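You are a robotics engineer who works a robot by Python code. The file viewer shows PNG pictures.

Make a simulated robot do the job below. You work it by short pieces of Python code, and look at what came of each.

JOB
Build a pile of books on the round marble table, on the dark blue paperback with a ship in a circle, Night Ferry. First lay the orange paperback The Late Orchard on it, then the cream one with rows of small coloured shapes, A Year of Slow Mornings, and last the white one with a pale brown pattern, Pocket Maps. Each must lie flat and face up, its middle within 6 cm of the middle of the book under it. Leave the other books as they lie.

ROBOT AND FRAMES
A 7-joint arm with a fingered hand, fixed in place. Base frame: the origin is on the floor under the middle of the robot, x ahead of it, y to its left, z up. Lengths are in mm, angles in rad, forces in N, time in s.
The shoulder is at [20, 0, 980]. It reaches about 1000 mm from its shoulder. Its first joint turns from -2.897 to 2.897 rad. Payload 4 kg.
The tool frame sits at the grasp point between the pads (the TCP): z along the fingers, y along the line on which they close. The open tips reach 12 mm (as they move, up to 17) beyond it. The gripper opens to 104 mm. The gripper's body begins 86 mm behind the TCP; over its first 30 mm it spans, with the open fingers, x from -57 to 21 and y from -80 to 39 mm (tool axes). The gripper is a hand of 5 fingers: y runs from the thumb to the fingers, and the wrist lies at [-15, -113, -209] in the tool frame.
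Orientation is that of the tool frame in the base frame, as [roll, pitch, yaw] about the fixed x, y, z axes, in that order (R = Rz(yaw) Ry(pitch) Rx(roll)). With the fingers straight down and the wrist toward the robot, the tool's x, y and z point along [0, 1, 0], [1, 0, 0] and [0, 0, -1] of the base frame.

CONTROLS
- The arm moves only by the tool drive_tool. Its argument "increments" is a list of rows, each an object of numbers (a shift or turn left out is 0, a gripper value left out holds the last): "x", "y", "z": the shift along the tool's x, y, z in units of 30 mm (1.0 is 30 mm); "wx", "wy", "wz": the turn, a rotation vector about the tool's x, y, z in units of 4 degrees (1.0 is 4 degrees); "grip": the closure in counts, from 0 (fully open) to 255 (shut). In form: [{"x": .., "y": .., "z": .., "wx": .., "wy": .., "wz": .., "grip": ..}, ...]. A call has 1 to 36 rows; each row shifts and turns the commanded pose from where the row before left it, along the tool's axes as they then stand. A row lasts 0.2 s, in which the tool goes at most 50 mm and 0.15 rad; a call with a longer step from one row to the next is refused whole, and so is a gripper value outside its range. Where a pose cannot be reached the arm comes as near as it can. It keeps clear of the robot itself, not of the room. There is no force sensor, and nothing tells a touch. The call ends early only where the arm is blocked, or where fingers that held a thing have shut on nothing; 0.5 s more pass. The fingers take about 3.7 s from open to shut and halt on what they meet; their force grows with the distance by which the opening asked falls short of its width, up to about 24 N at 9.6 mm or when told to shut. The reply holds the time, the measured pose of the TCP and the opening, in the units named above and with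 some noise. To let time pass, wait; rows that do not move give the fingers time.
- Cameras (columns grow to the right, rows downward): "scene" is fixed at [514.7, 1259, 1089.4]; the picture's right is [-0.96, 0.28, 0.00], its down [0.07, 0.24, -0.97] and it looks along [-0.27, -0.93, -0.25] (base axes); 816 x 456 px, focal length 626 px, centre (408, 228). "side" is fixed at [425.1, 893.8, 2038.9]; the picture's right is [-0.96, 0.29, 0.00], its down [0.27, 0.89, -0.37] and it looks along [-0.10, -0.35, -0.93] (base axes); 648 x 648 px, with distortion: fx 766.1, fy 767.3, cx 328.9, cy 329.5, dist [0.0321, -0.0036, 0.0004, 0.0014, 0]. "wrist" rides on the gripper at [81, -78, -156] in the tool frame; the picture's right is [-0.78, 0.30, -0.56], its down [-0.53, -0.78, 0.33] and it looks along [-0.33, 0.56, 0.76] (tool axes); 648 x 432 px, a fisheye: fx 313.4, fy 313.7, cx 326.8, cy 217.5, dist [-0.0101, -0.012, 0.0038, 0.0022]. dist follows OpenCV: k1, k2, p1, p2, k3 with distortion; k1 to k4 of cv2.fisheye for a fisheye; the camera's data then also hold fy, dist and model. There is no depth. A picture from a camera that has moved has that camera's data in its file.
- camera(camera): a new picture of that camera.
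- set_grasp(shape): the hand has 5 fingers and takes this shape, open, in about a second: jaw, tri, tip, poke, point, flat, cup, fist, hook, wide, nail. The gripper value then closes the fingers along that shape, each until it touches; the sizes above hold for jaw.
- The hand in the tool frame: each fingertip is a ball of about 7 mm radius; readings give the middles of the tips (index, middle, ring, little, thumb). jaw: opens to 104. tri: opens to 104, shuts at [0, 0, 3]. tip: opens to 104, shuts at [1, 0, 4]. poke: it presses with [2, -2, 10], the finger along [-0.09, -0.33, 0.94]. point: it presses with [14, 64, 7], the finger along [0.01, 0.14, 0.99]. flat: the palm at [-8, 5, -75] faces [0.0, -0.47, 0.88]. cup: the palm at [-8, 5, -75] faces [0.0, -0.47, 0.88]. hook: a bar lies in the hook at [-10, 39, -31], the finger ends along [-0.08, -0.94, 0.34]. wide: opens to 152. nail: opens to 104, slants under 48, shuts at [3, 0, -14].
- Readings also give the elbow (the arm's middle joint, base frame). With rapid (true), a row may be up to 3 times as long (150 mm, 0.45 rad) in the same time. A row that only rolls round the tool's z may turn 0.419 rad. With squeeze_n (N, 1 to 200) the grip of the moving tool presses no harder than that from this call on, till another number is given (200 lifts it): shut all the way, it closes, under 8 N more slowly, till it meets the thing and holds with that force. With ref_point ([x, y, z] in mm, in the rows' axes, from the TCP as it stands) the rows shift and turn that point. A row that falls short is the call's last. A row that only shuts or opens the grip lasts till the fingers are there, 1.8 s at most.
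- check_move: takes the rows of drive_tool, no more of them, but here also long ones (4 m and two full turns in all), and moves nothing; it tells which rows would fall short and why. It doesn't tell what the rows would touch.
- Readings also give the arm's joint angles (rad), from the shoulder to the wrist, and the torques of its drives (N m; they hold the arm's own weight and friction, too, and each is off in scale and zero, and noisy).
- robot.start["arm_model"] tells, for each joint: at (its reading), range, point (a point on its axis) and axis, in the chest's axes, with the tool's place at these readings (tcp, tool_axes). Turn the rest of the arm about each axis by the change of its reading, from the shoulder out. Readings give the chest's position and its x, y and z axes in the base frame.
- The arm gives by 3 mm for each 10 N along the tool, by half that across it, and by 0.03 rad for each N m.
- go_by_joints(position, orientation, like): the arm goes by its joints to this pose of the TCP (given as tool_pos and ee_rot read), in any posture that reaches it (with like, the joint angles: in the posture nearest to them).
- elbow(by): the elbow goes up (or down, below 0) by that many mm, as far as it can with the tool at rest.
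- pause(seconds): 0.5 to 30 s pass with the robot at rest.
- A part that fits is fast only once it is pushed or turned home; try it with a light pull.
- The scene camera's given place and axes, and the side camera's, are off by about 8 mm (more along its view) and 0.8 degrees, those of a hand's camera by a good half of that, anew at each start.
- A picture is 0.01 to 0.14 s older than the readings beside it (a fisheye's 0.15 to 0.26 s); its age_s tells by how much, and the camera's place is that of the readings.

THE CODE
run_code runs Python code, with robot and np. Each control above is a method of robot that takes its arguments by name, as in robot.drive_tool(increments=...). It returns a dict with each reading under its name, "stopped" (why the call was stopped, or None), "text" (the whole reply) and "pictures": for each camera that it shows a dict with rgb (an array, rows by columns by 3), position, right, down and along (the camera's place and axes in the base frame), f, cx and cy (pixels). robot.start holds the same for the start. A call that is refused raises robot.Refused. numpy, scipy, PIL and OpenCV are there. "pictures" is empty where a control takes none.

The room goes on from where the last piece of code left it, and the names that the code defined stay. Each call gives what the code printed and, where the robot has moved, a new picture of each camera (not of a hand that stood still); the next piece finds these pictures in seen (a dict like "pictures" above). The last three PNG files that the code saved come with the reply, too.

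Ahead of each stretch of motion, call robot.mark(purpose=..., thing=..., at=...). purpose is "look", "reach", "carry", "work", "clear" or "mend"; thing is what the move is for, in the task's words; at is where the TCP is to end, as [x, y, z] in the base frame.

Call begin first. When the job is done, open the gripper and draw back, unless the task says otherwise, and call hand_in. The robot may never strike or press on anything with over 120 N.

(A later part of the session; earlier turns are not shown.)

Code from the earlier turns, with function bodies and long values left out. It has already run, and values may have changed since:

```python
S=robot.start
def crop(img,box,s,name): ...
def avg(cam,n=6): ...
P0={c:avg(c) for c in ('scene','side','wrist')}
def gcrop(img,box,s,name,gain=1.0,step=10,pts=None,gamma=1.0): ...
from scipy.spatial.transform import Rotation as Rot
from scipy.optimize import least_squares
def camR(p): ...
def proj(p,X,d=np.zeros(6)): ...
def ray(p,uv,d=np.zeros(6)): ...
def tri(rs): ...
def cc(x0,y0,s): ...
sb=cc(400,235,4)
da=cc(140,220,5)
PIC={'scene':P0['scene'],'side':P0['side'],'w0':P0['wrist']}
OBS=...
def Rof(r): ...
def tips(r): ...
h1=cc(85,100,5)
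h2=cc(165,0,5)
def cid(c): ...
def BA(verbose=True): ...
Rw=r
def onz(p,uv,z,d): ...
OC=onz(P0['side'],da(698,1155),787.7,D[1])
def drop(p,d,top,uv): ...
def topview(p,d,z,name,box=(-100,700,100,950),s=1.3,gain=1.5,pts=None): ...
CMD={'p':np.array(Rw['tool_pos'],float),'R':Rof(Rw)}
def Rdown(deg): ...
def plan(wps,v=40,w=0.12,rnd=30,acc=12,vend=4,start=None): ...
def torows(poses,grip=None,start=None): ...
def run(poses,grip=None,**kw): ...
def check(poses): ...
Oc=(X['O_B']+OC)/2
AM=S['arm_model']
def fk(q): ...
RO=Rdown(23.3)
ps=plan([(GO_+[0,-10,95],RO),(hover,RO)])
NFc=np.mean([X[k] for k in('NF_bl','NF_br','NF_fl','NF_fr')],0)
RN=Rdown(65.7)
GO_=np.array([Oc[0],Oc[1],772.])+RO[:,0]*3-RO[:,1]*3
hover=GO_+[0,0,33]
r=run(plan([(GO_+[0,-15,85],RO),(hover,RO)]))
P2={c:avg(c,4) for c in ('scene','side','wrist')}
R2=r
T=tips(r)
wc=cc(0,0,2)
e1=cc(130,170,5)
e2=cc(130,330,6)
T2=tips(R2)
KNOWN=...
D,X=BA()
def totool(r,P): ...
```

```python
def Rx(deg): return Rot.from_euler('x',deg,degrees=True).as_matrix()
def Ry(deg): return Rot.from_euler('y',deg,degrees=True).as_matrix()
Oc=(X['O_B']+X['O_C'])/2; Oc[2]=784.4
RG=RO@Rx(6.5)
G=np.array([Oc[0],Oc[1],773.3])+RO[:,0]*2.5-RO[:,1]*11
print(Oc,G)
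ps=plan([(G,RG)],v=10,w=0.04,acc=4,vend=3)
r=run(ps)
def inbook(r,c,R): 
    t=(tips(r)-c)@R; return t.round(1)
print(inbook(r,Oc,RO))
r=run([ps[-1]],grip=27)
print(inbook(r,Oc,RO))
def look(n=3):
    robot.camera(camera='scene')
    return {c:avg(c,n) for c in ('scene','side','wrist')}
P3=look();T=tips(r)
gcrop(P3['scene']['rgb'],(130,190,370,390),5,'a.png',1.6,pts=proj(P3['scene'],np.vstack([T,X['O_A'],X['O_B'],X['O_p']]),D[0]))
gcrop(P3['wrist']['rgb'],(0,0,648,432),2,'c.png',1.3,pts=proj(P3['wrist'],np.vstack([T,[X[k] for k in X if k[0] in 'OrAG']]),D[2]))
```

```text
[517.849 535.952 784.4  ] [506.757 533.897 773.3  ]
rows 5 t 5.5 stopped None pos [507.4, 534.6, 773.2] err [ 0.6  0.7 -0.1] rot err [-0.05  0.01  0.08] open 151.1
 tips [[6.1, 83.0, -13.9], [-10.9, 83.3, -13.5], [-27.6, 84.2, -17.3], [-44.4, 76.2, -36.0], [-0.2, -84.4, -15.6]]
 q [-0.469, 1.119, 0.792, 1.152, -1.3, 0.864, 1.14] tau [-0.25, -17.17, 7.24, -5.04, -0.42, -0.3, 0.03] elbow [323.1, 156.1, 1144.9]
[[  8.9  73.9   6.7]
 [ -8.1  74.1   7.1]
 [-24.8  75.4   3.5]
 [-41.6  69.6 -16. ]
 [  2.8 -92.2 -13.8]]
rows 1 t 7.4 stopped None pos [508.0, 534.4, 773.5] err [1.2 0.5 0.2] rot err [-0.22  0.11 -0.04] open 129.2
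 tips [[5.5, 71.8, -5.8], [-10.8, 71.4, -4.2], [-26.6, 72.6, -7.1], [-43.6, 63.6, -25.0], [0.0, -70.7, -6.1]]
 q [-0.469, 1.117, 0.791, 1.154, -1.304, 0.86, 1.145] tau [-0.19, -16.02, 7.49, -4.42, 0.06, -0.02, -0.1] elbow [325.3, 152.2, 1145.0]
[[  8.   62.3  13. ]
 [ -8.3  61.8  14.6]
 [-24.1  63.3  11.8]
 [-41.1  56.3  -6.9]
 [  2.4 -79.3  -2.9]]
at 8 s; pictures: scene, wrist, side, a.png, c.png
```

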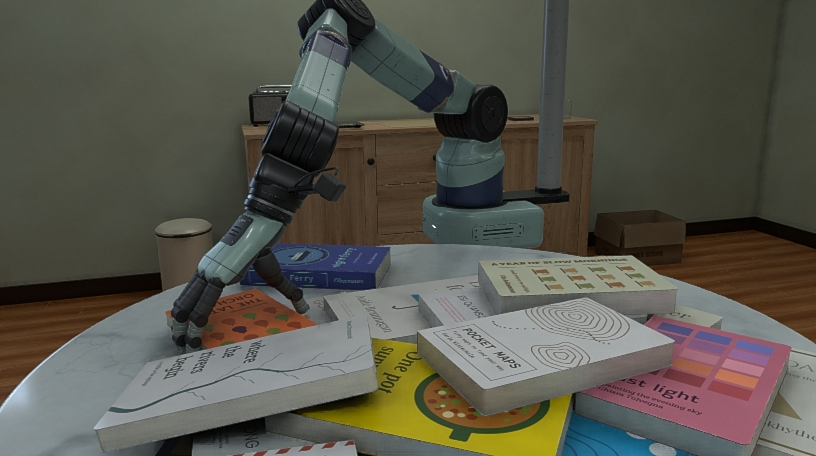

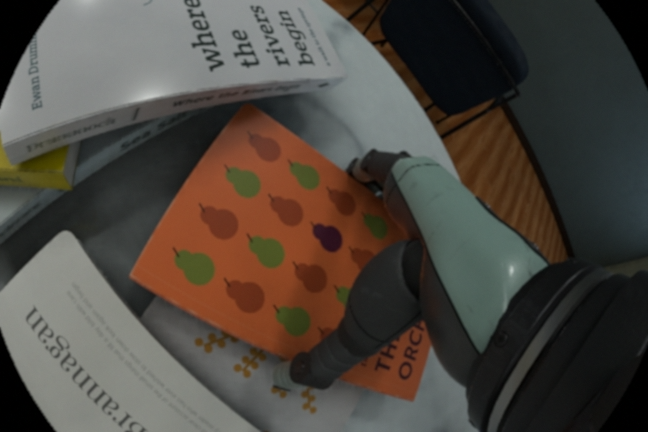

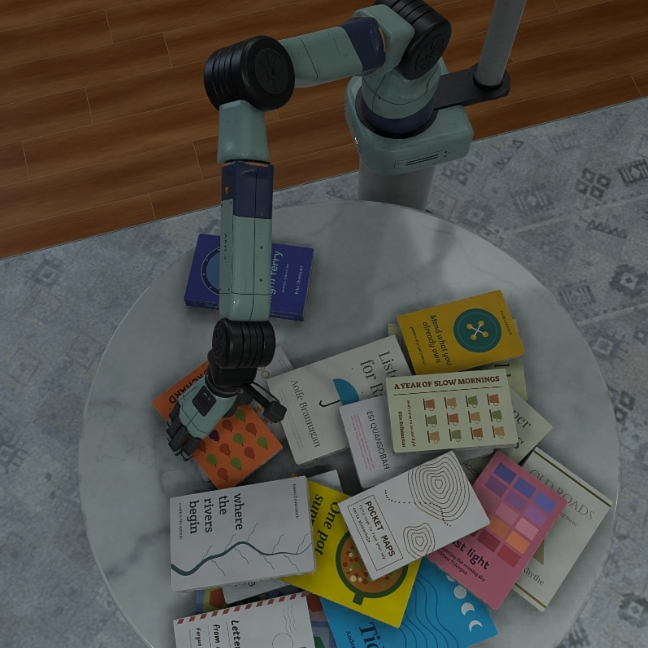

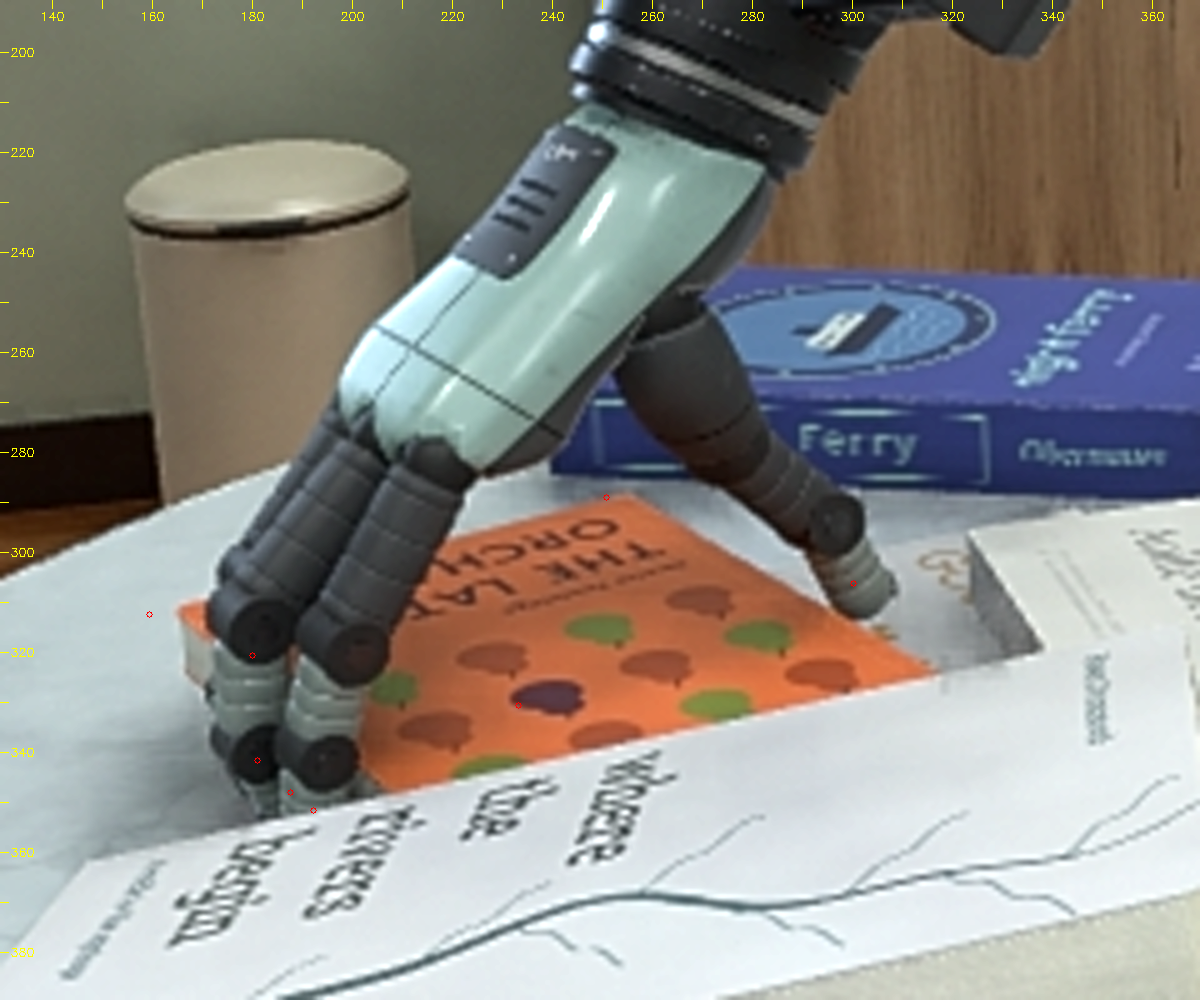

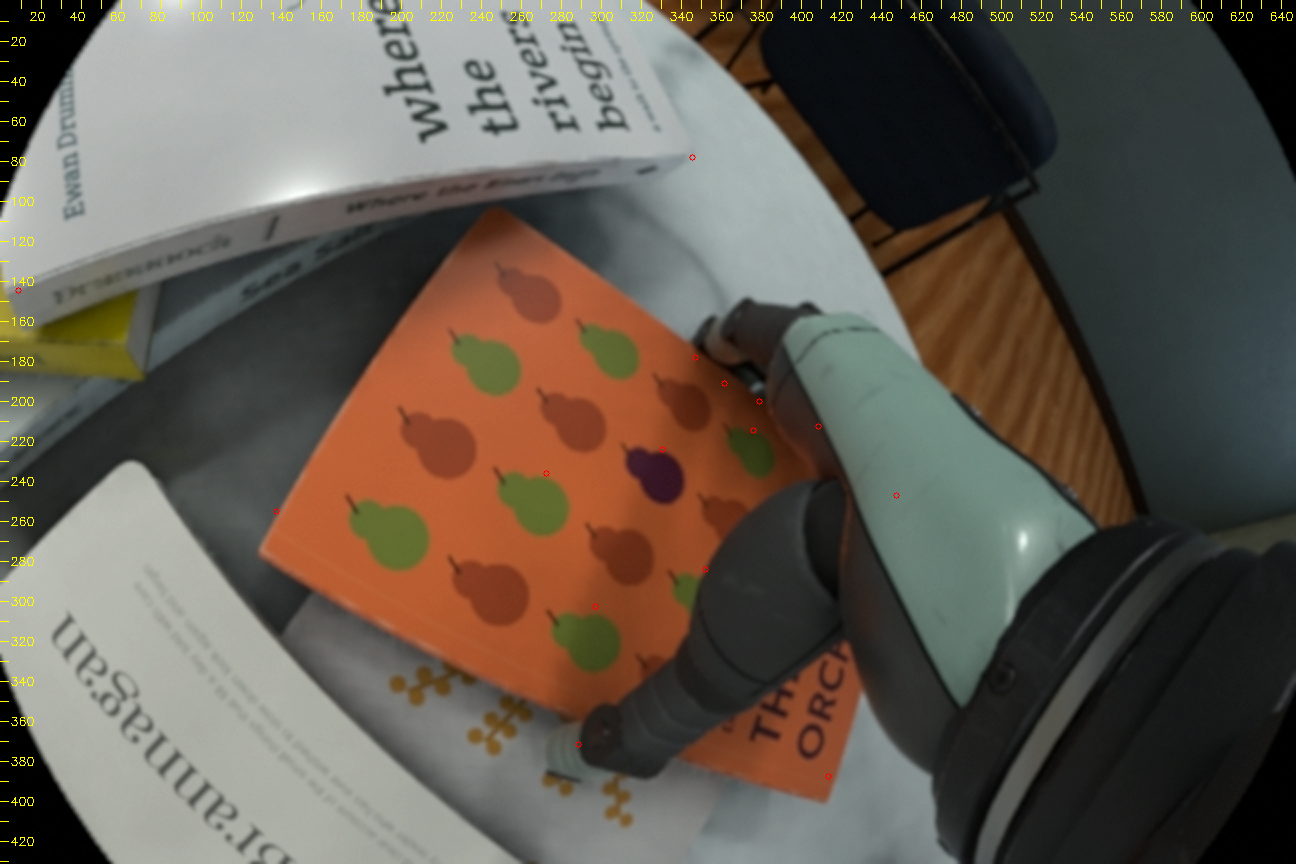

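```python
cs=[onz(P3['wrist'],wc(*uv),784.4,D[2]) for uv in [(259,551),(827,803),(495,200)]]
print(cs,(cs[1]+cs[2])/2,((cs[1]+cs[2])/2-Oc)@RO, np.degrees(np.arctan2(*(cs[0]-cs[1])[[1,0]]))-90)
G=np.array([Oc[0],Oc[1],770.7])+RO[:,0]*2.0-RO[:,1]*10
ps=plan([(G,RO)],v=10,w=0.05,acc=6,vend=4)
r=run(ps+[ps[-1]],grip=[None]*len(ps)+[255])
print(inbook(r,Oc,RO)); print(r['text'])
P4=look();T=tips(r)
gcrop(P4['scene']['rgb'],(130,190,370,390),5,'a.png',1.6,pts=proj(P4['scene'],T,D[0]))
gcrop(P4['wrist']['rgb'],(0,0,648,432),2,'c.png',1.3,pts=proj(P4['wrist'],T,D[2]))
```

```text
[array([411.669, 599.581, 784.4  ]), array([493.684, 408.931, 784.4  ]), array([529.504, 650.473, 784.4  ])] [511.594 529.702 784.4  ] [-3.266 -8.217  0.   ] 23.276686833333798
rows 4 t 10.1 stopped None pos [508.9, 535.5, 772.3] err [1.  1.7 1.6] rot err [ 0.26  0.06 -0.09] open 122.7
 tips [[6.3, 68.1, -2.5], [-10.9, 67.1, -2.0], [-27.0, 66.6, -4.0], [-42.7, 59.4, -19.9], [0.5, -68.3, -2.9]]
 q [-0.49, 1.07, 0.716, 1.248, -1.429, 0.764, 1.319] tau [-0.25, -15.26, 5.53, -4.4, -0.33, -0.21, 0.0] elbow [310.8, 153.9, 1163.9]
[[  9.5  59.7   9.9]
 [ -7.7  58.7  10.4]
 [-23.8  58.3   8.4]
 [-39.5  51.2  -7.5]
 [  3.5 -76.7   8.9]]
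t: 10.1
tool_pos: [508.9, 535.5, 772.3]
ee_rot: [-3.137, -0.001, 1.979]
opening: 122.7
shape: wide
fingertips: [[6.3, 68.1, -2.5], [-10.9, 67.1, -2.0], [-27.0, 66.6, -4.0], [-42.7, 59.4, -19.9], [0.5, -68.3, -2.9]]
joint angles: [-0.49, 1.07, 0.716, 1.248, -1.429, 0.764, 1.319]
joint torques: [-0.25, -15.26, 5.53, -4.4, -0.33, -0.21, 0.0]
elbow: [310.8, 153.9, 1163.9]
joints allow a turn about the tool's z of: [1.396, -2.094]
chest position: [-1.5, -0.2, 980.7]
chest axes: [[1.0, 0.0, 0.0001], [0.0, 1.0, 0.0001], [-0.0001, -0.0001, 1.0]]
at 10 s; pictures: scene, wrist, side, a.png, c.png
```

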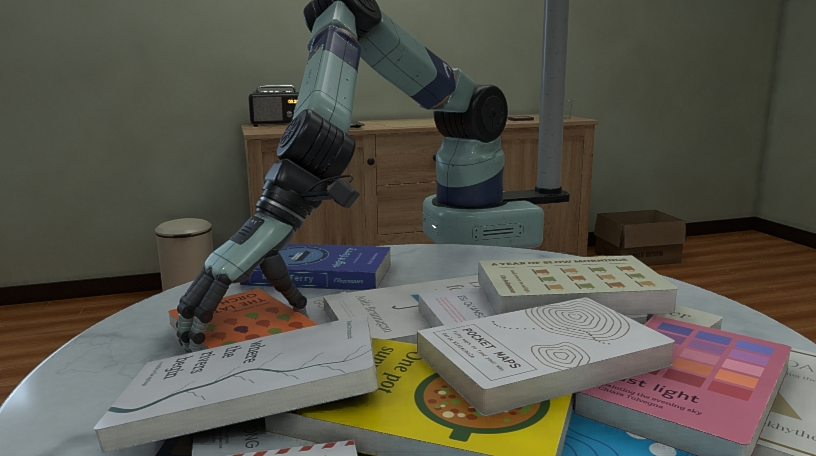

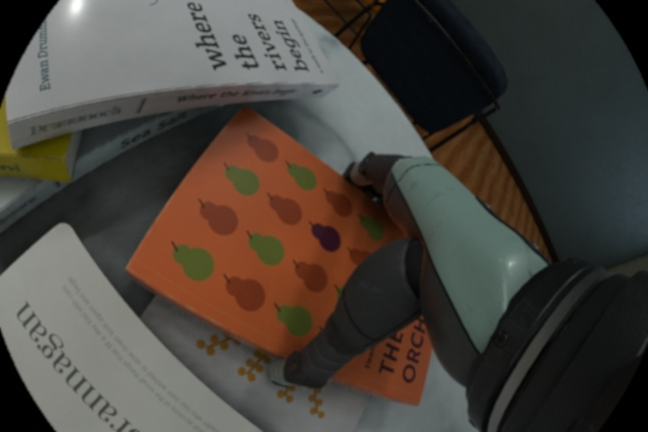

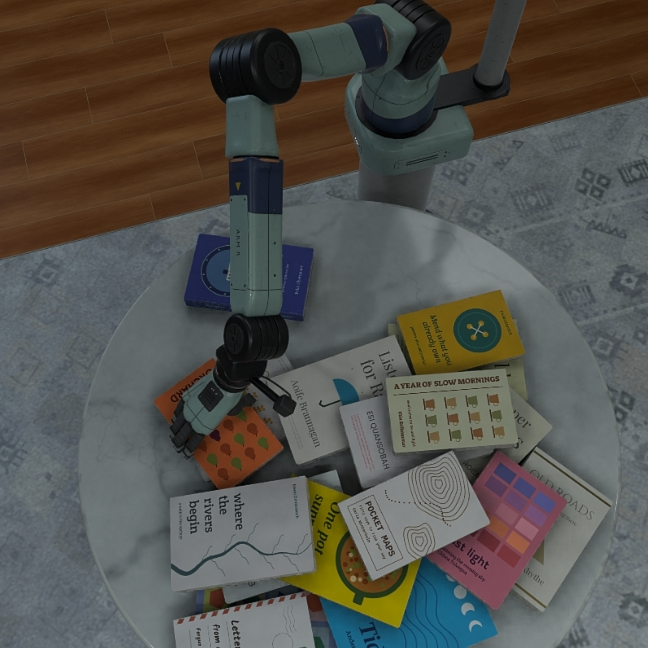

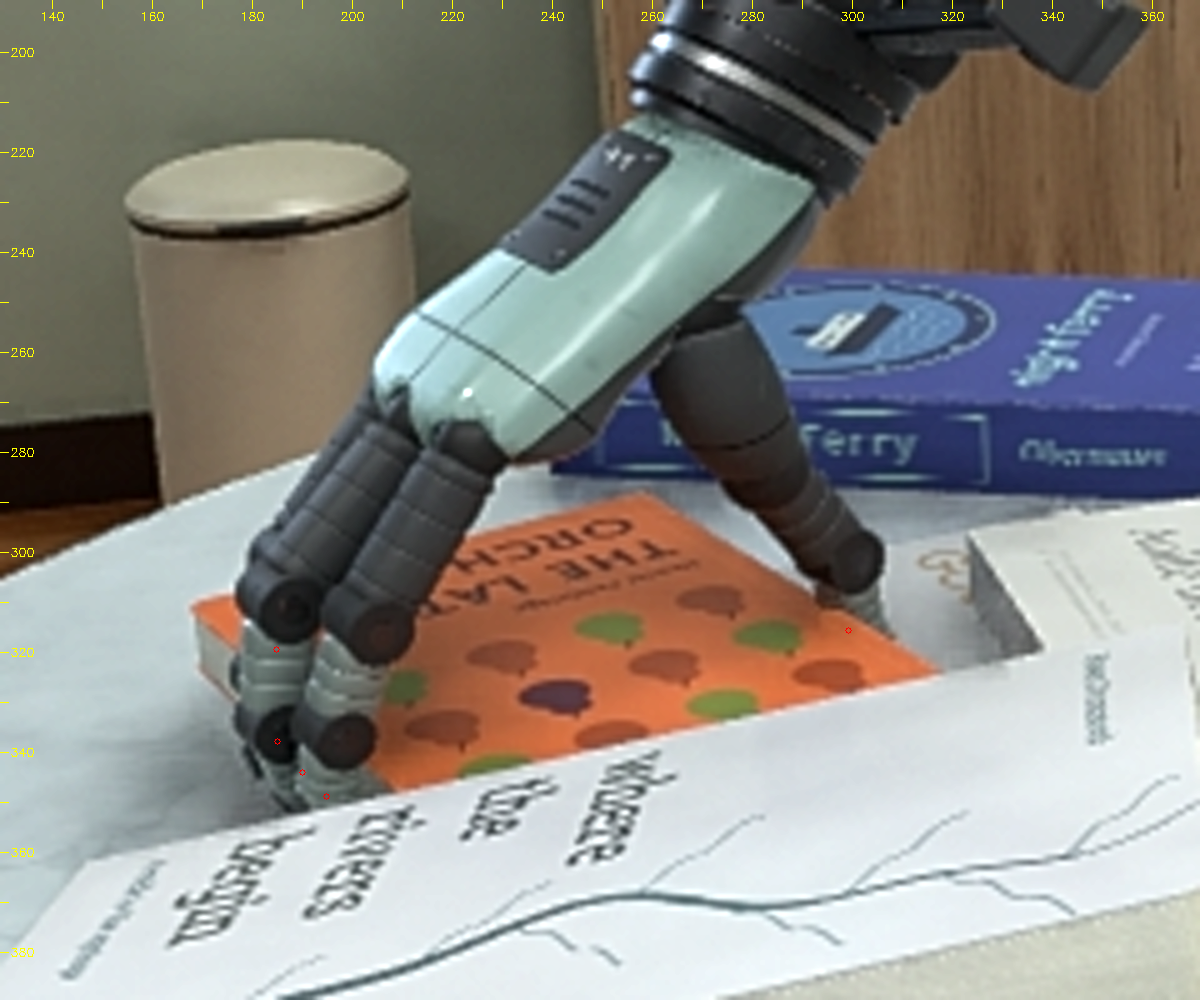

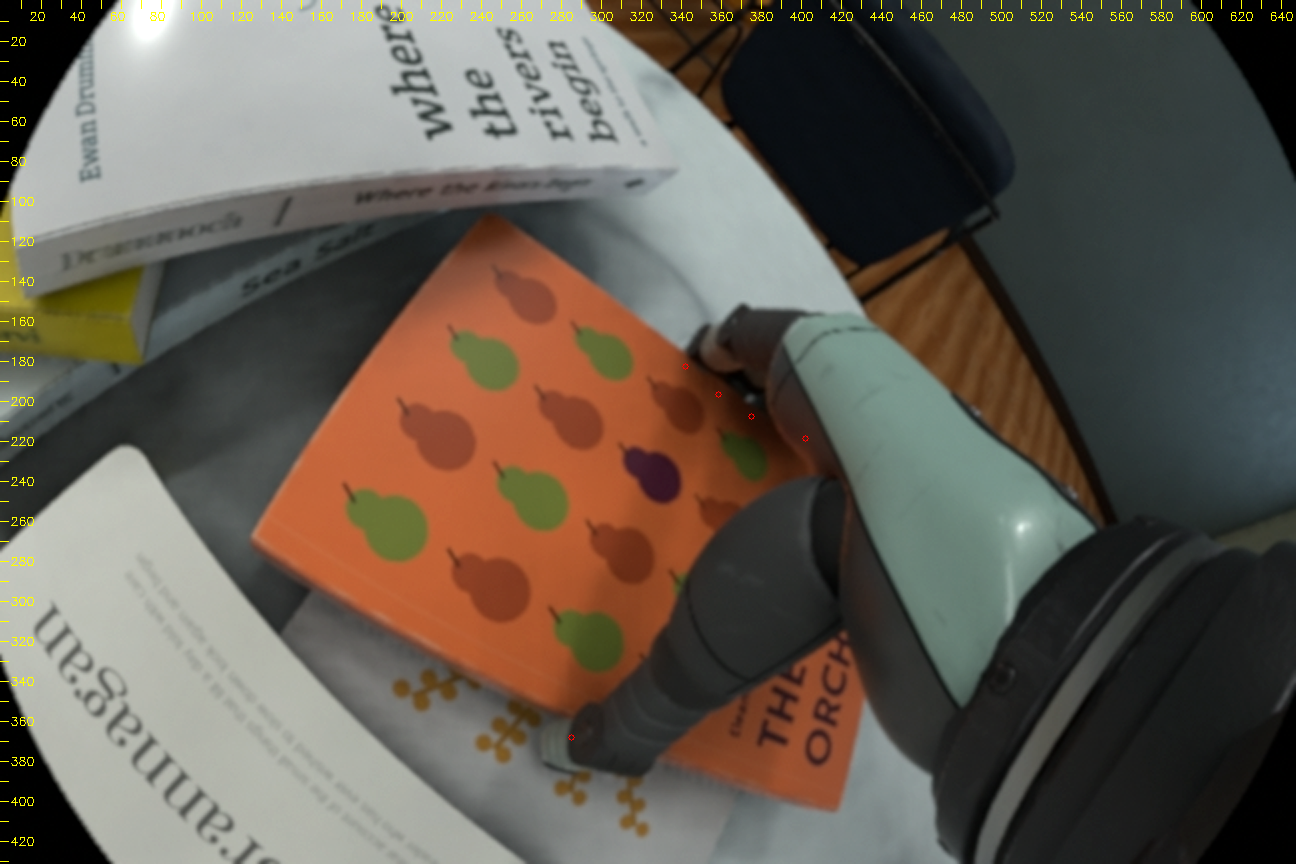

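```python
NFc=np.mean([X[k] for k in('NF_bl','NF_br','NF_fl','NF_fr')],0); print(NFc)
robot.mark(purpose='carry',thing='the orange paperback The Late Orchard',at=[NFc[0]-4,NFc[1]+2,784])
ps=plan([(G-RO[:,0]*8+[0,0,3],RO),(G-RO[:,0]*26+[0,0,6],RO),(G-RO[:,0]*42+[-4,0,40],RO)],v=14,rnd=8,acc=5,vend=4)
r=run(ps); print(r['text'])
P5=look();T=tips(r)
gcrop(P5['scene']['rgb'],(130,160,370,360),5,'a.png',1.6,pts=proj(P5['scene'],T,D[0]))
gcrop(P5['wrist']['rgb'],(0,0,648,432),2,'c.png',1.3,pts=proj(P5['wrist'],T,D[2]))
```

```text
[389.198 272.403 778.738]
rows 6 t 12.0 stopped None pos [521.6, 496.2, 811.8] err [1.1 0.9 1.1] rot err [ 0.15 -0.   -0.09] open 119.8
 tips [[7.2, 69.4, -3.1], [-11.1, 68.0, -0.1], [-26.6, 67.9, -3.7], [-42.7, 59.4, -19.9], [0.1, -67.8, -2.6]]
 q [-0.386, 0.977, 0.756, 1.332, -1.386, 0.759, 1.257] tau [0.38, -17.22, 8.04, -6.7, -0.41, -0.31, -0.06] elbow [310.4, 116.8, 1191.7]
t: 12.0
tool_pos: [521.6, 496.2, 811.8]
ee_rot: [-3.139, 0.0, 1.979]
opening: 119.8
shape: wide
fingertips: [[7.2, 69.4, -3.1], [-11.1, 68.0, -0.1], [-26.6, 67.9, -3.7], [-42.7, 59.4, -19.9], [0.1, -67.8, -2.6]]
joint angles: [-0.386, 0.977, 0.756, 1.332, -1.386, 0.759, 1.257]
joint torques: [0.38, -17.22, 8.04, -6.7, -0.41, -0.31, -0.06]
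elbow: [310.4, 116.8, 1191.7]
joints allow a turn about the tool's z of: [1.745, -2.094]
chest position: [-1.4, -0.1, 980.7]
chest axes: [[1.0, 0.0, 0.0], [0.0, 1.0, 0.0], [0.0, 0.0, 1.0]]
at 12 s; pictures: scene, wrist, side, a.png, c.png
```

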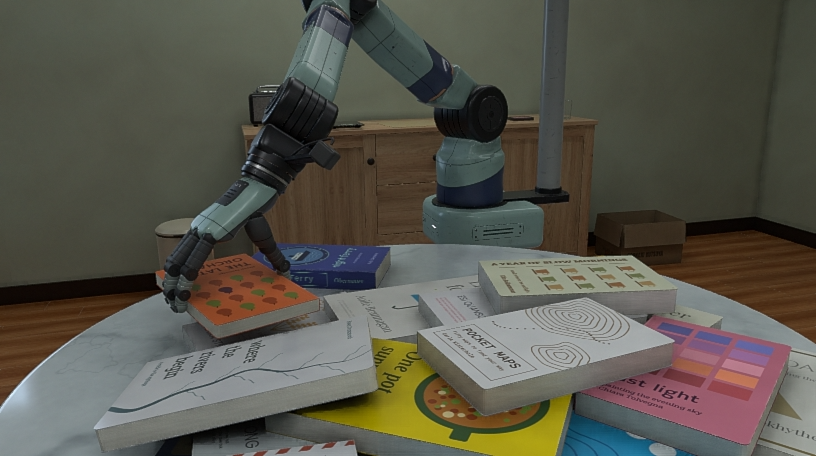

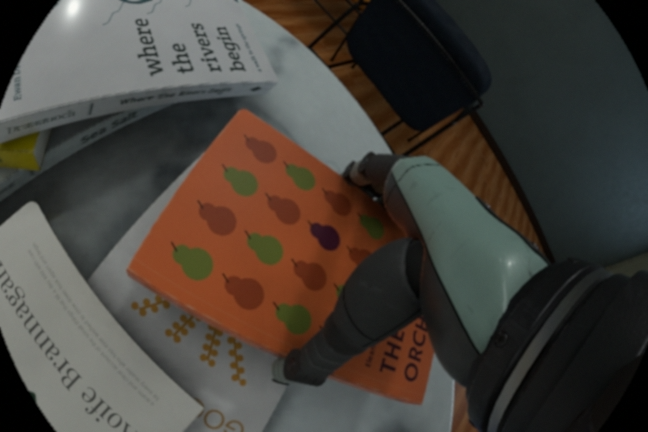

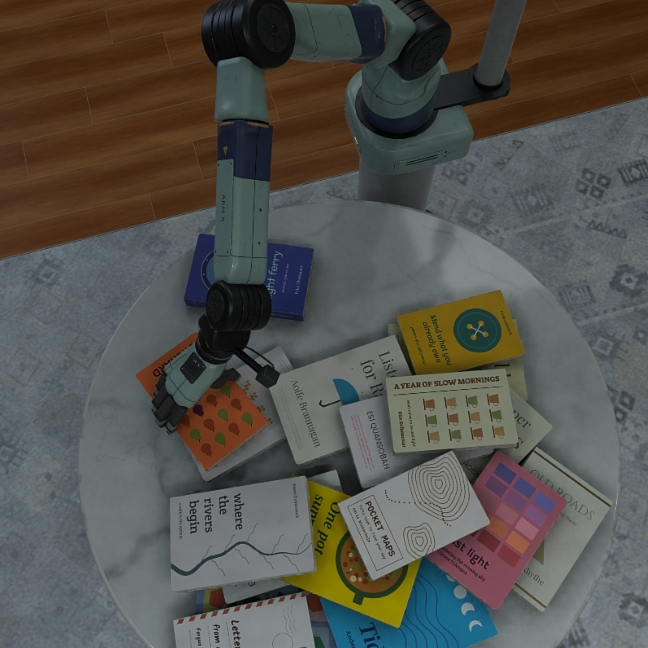

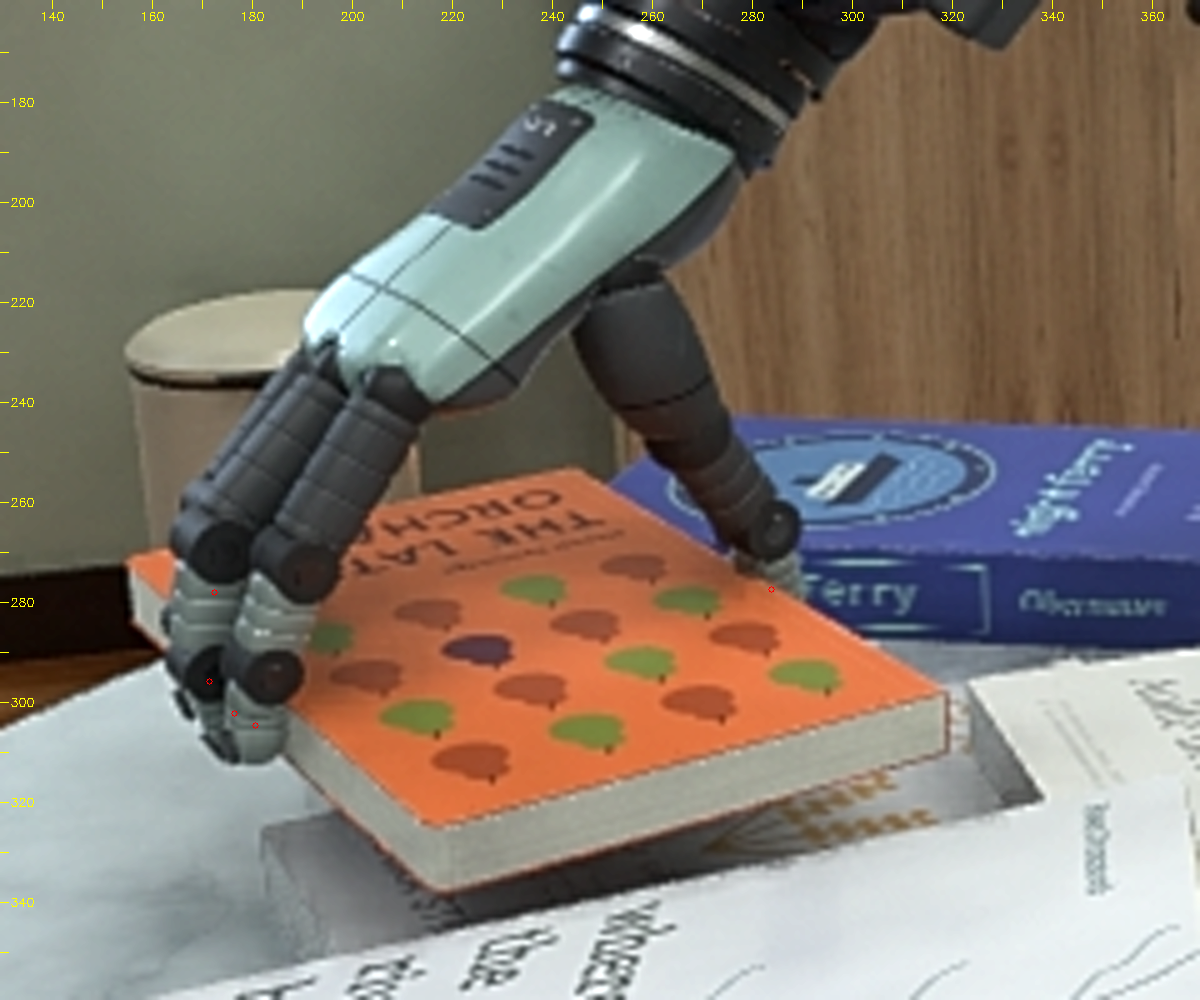

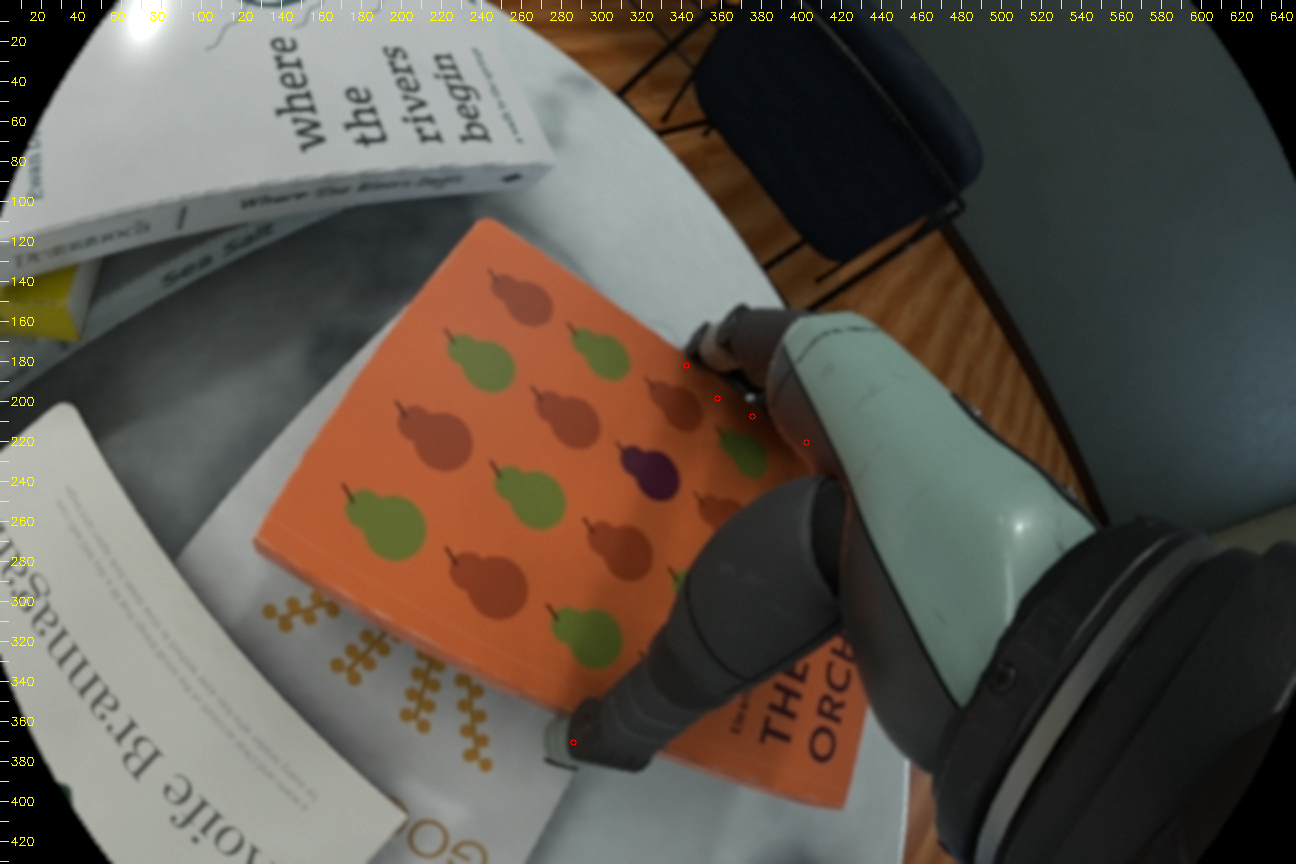

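```python
def fitbook(r,L,W,obs):
    """cover pose in the tool frame; obs: (picture, cam index, (sx,sy), uv)"""
    Rt=Rof(r);pt=np.array(r['tool_pos'])
    def res(x):
        Rb=Rot.from_rotvec(x[3:]).as_matrix()
        return np.concatenate([proj(p,pt+Rt@(x[:3]+Rb@np.array([s[0]*L/2,s[1]*W/2,0])),D[i])[0]-uv for p,i,s,uv in obs])
    o=least_squares(res,[0,0,-12,0,0,0]); print('centre',o.x[:3].round(1),'rot',np.degrees(o.x[3:]).round(2),'res',o.fun.round(1))
    return o.x[:3],Rot.from_rotvec(o.x[3:]).as_matrix()
f=cc(130,160,5)
cb,Rb=fitbook(r,204.3,123.5,[(P5['scene'],0,(-1,-1),f(575,466)),(P5['scene'],0,(-1,1),f(125,556)),(P5['scene'],0,(1,-1),f(948,692)),(P5['scene'],0,(1,1),f(430,828)),(P5['wrist'],2,(-1,-1),wc(843,806)),(P5['wrist'],2,(1,-1),wc(254,537)),(P5['wrist'],2,(1,1),wc(484,212))])
a=X['NF_fl']+X['NF_fr']-X['NF_bl']-X['NF_br'];b=X['NF_fr']+X['NF_br']-X['NF_bl']-X['NF_fl']
print(np.degrees(np.arctan2(a[1],a[0])),np.degrees(np.arctan2(b[1],b[0]))-90)
print('tips below cover',((np.array(r['fingertips'])-cb)@Rb).round(1))
```

```text
centre [ -2.8   1.4 -11.2] rot [-0.76 -2.03  0.85] res [-0.7 -0.3 -0.6 -1.4 -0.7 -0.7  0.5 -1.8 -1.2 -0.5  0.1 -1.2 -1.   2.4]
65.71830335202131 65.5528408721836
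tips below cover [[ 11.3  67.7   8.6]
 [ -6.9  66.5  12.3]
 [-22.6  66.7   9.2]
 [-39.3  58.7  -6.5]
 [  2.1 -69.4   7.6]]
at 12 s; pictures: none, as the robot has not moved
```

```python
RN=Rdown(65.6)
def placepose(ztop,cb,Rb,off=(0,0)):
    Rt=RN@Rb.T; c=np.array([NFc[0],NFc[1],ztop])+RN[:,0]*off[0]+RN[:,1]*off[1]
    return c-Rt@cb,Rt
Rb1=Rot.from_rotvec(Rot.from_matrix(Rb).as_rotvec()*[0.6,0.75,1]).as_matrix()
Pp,Rp=placepose(778.7+17.4+0.8,cb,Rb1,(0,2)); Pp-=[1,1,0]; print(Pp)
robot.mark(purpose='carry',thing='the orange paperback The Late Orchard',at=Pp.tolist())
mid=(CMD['p']+Pp)/2; mid[2]=828
Rm=(Rot.from_matrix(CMD['R'])*Rot.from_rotvec(0.5*Rot.from_matrix(CMD['R'].T@Rp).as_rotvec())).as_matrix()
ps=plan([(mid,Rm),(Pp+[0,0,30],Rp),(Pp,Rp,10)],v=32,w=0.1,rnd=20,acc=7,vend=3)
check(ps)
r=run(ps)
P6=look();T=tips(r)
gcrop(P6['scene']['rgb'],(210,160,430,310),6,'a.png',1.6,pts=proj(P6['scene'],T,D[0]))
gcrop(P6['wrist']['rgb'],(0,0,648,432),2,'c.png',1.3,pts=proj(P6['wrist'],np.vstack([T,[X[k] for k in X if k[0] in 'NAG']]),D[2]))
```

```text
[385.615 273.062 785.793]
every row is in reach
fingertips at the last pose, as now bent (base frame): [[408.0, 339.0, 788.0], [424.0, 332.0, 785.0], [439.0, 326.0, 788.0], [450.0, 311.0, 804.0], [360.0, 212.0, 789.0]]
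rows 15 t 15.5 stopped None pos [386.5, 274.5, 786.9] err [0.9 1.4 1.1] rot err [-0.3  -0.04  0.08] open 120.2
 tips [[5.6, 68.7, -3.2], [-10.8, 67.5, -0.7], [-27.6, 66.9, -4.4], [-42.7, 59.4, -19.9], [0.1, -67.8, -2.6]]
 q [0.456, 0.86, 1.126, 2.103, -1.285, 0.278, 0.36] tau [-0.38, -10.49, 8.98, -3.33, 0.01, -0.85, 0.04] elbow [280.1, -126.7, 1229.2]
at 16 s; pictures: scene, wrist, side, a.png, c.png
```

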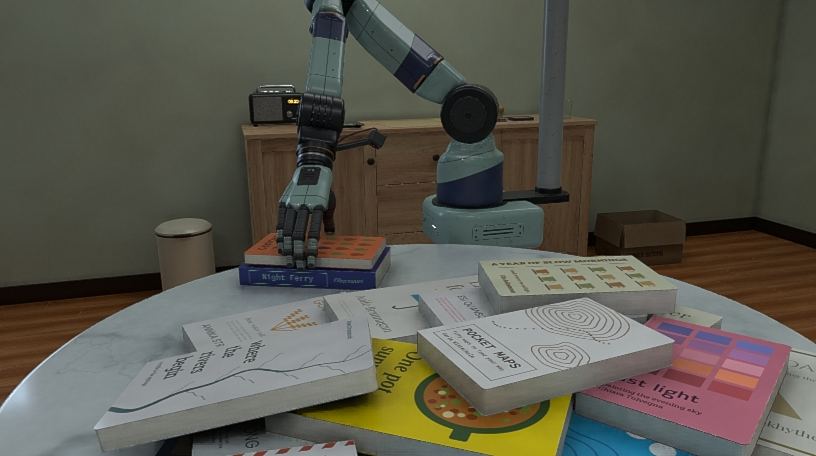

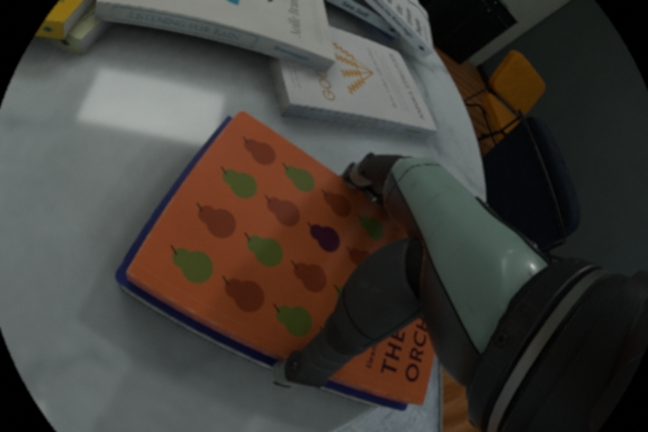

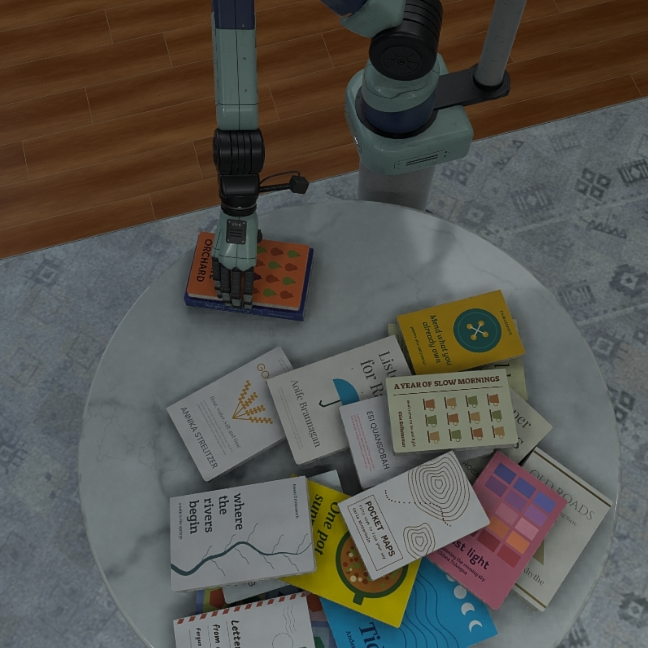

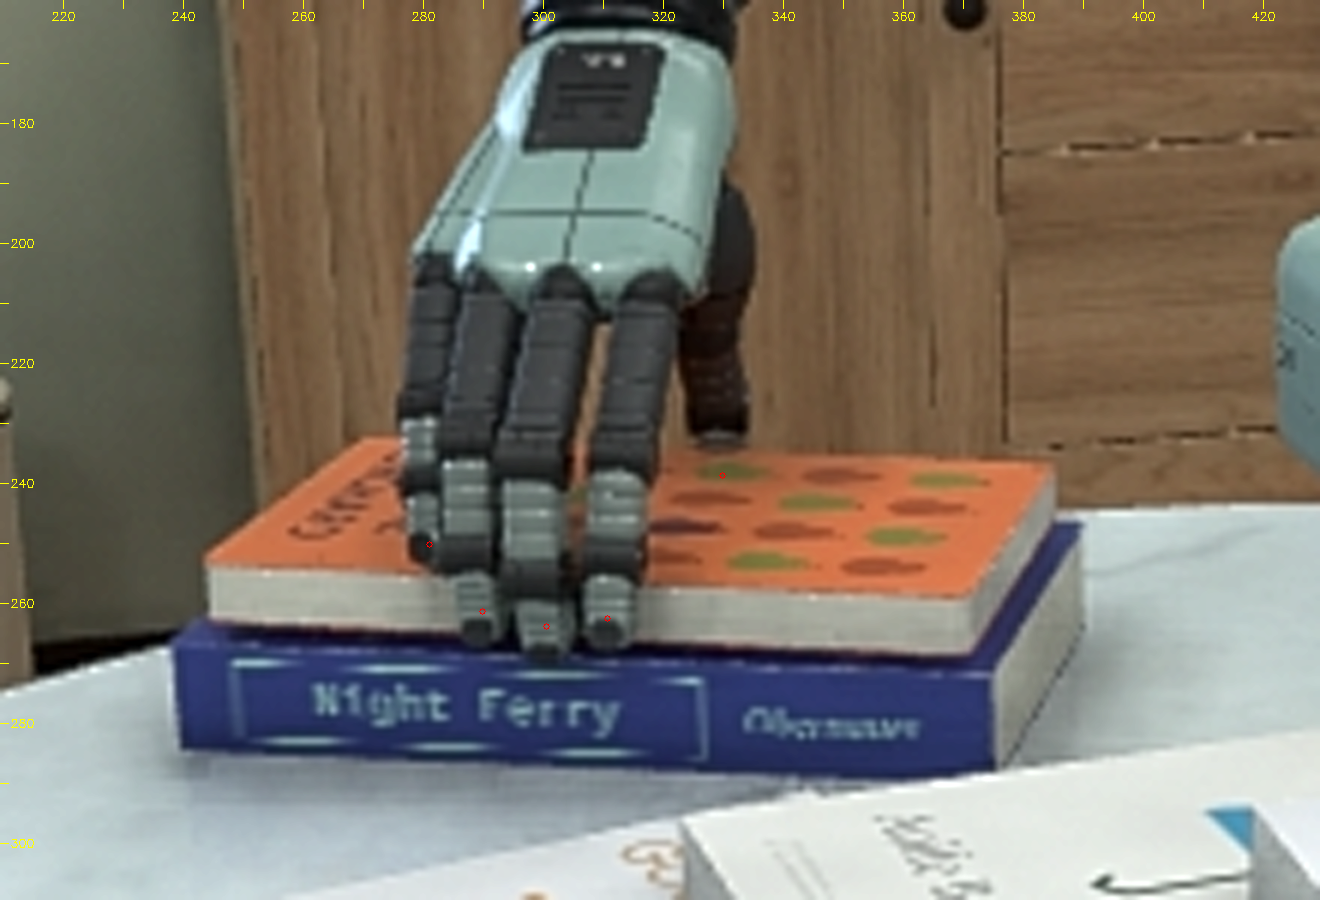

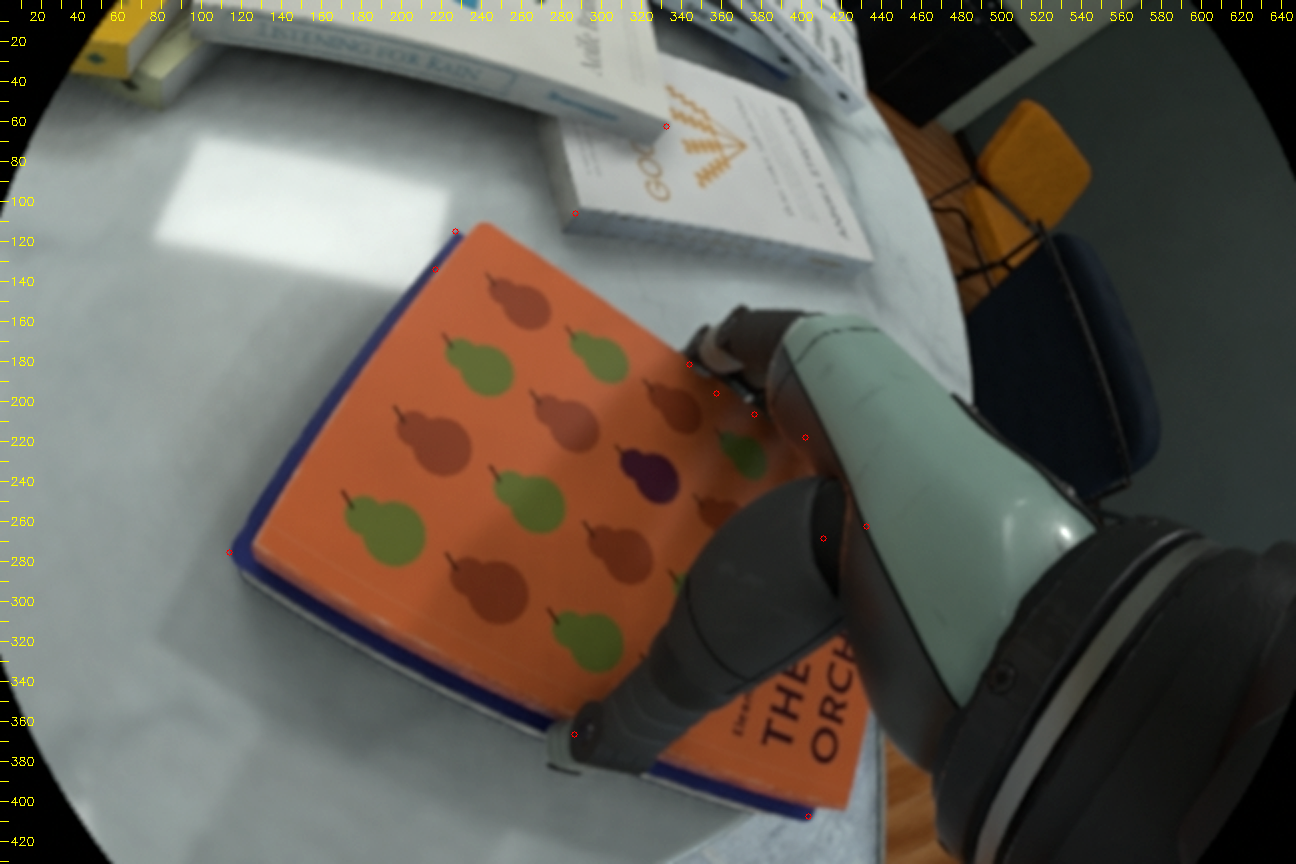

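```python
Yk=('Y_bl','Y_br','Y_fr','Y_fl');Yc=np.mean([X[k] for k in Yk],0)
a=X['Y_fl']+X['Y_fr']-X['Y_bl']-X['Y_br'];b=X['Y_fr']+X['Y_br']-X['Y_bl']-X['Y_fl']
print(Yc,np.degrees(np.arctan2(a[1],a[0])),np.degrees(np.arctan2(b[1],b[0]))-90)
RY=Rdown(78.4)
print('pocket corner',(X['P_t']-Yc)@RY)
print('mend corner',tri([ray(P0['side'],(501,290),D[1]),ray(P0['scene'],sb(800,83),D[0])]),tri([ray(P0['side'],(396,316),D[1]),ray(P6['wrist'],wc(122,50),D[2])]))
robot.mark(purpose='clear',thing='the orange paperback The Late Orchard',at=(Pp+[0,0,25]).tolist())
r=run([(Pp-[0,0,1],Rp),(Pp-[0,0,1],Rp)],grip=[None,16])
assert r['opening']>132
HY=np.array([Yc[0],Yc[1],857.])+RY[:,0]*40-[1,1,0]
robot.mark(purpose='reach',thing='the cream paperback A Year of Slow Mornings',at=(HY-[0,0,33]).tolist())
ps=plan([(Pp+[0,0,50],Rp,22),(Pp*0.55+HY*0.45+[0,0,68],Rdown(71)),(HY+[0,0,32],RY),(HY,RY)],v=42,rnd=30,acc=10)
check(ps)
r=run(ps);R7=r
P7=look();T=tips(r)
gcrop(P7['scene']['rgb'],(440,160,720,360),5,'a.png',1.4,pts=proj(P7['scene'],T,D[0]))
gcrop(P7['side']['rgb'],(370,340,550,510),6,'b.png',1.8,pts=proj(P7['side'],T,D[1]))
gcrop(P7['wrist']['rgb'],(0,0,648,432),2,'c.png',1.3,pts=proj(P7['wrist'],np.vstack([T,[X[k] for k in X if k[0] in 'YPE']]),D[2]))
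```

```text
[137.15 630.7  839.64] 78.07204182886801 78.53662806682263
pocket corner [-6.416 65.24   4.301]
mend corner [-33.329 434.462 788.496] [158.321 429.654 784.405]
rows 2 t 16.7 stopped None pos [387.0, 274.9, 786.1] err [1.4 1.8 1.3] rot err [-0.3  -0.04  0.14] open 143.7
 tips [[5.8, 78.9, -11.3], [-11.0, 79.0, -8.8], [-28.1, 79.0, -11.8], [-44.0, 73.9, -33.1], [-0.8, -80.7, -12.0]]
 q [0.45, 0.859, 1.119, 2.103, -1.29, 0.272, 0.365] tau [-0.26, -9.55, 8.45, -3.54, 0.1, -0.64, -0.05] elbow [279.1, -126.2, 1227.6]
every row is in reach
fingertips at the last pose, as now bent (base frame): [[109.0, 718.0, 868.0], [125.0, 715.0, 866.0], [142.0, 711.0, 869.0], [157.0, 703.0, 890.0], [83.0, 561.0, 868.0]]
rows 18 t 20.9 stopped None pos [97.9, 638.8, 856.6] err [ 0.9  1.1 -0.4] rot err [-0.21 -0.06  0.01] open 143.7
 tips [[6.2, 78.2, -10.2], [-11.0, 79.0, -8.8], [-27.5, 78.8, -13.4], [-43.3, 74.1, -34.1], [-0.7, -78.6, -10.9]]
 q [-0.792, 0.871, 0.995, 1.574, -1.374, 0.668, 0.983] tau [-0.17, -13.44, 8.73, -5.26, -0.36, -0.5, 0.05] elbow [222.7, 206.0, 1224.2]
at 21 s; pictures: scene, wrist, side, a.png, b.png, c.png
```

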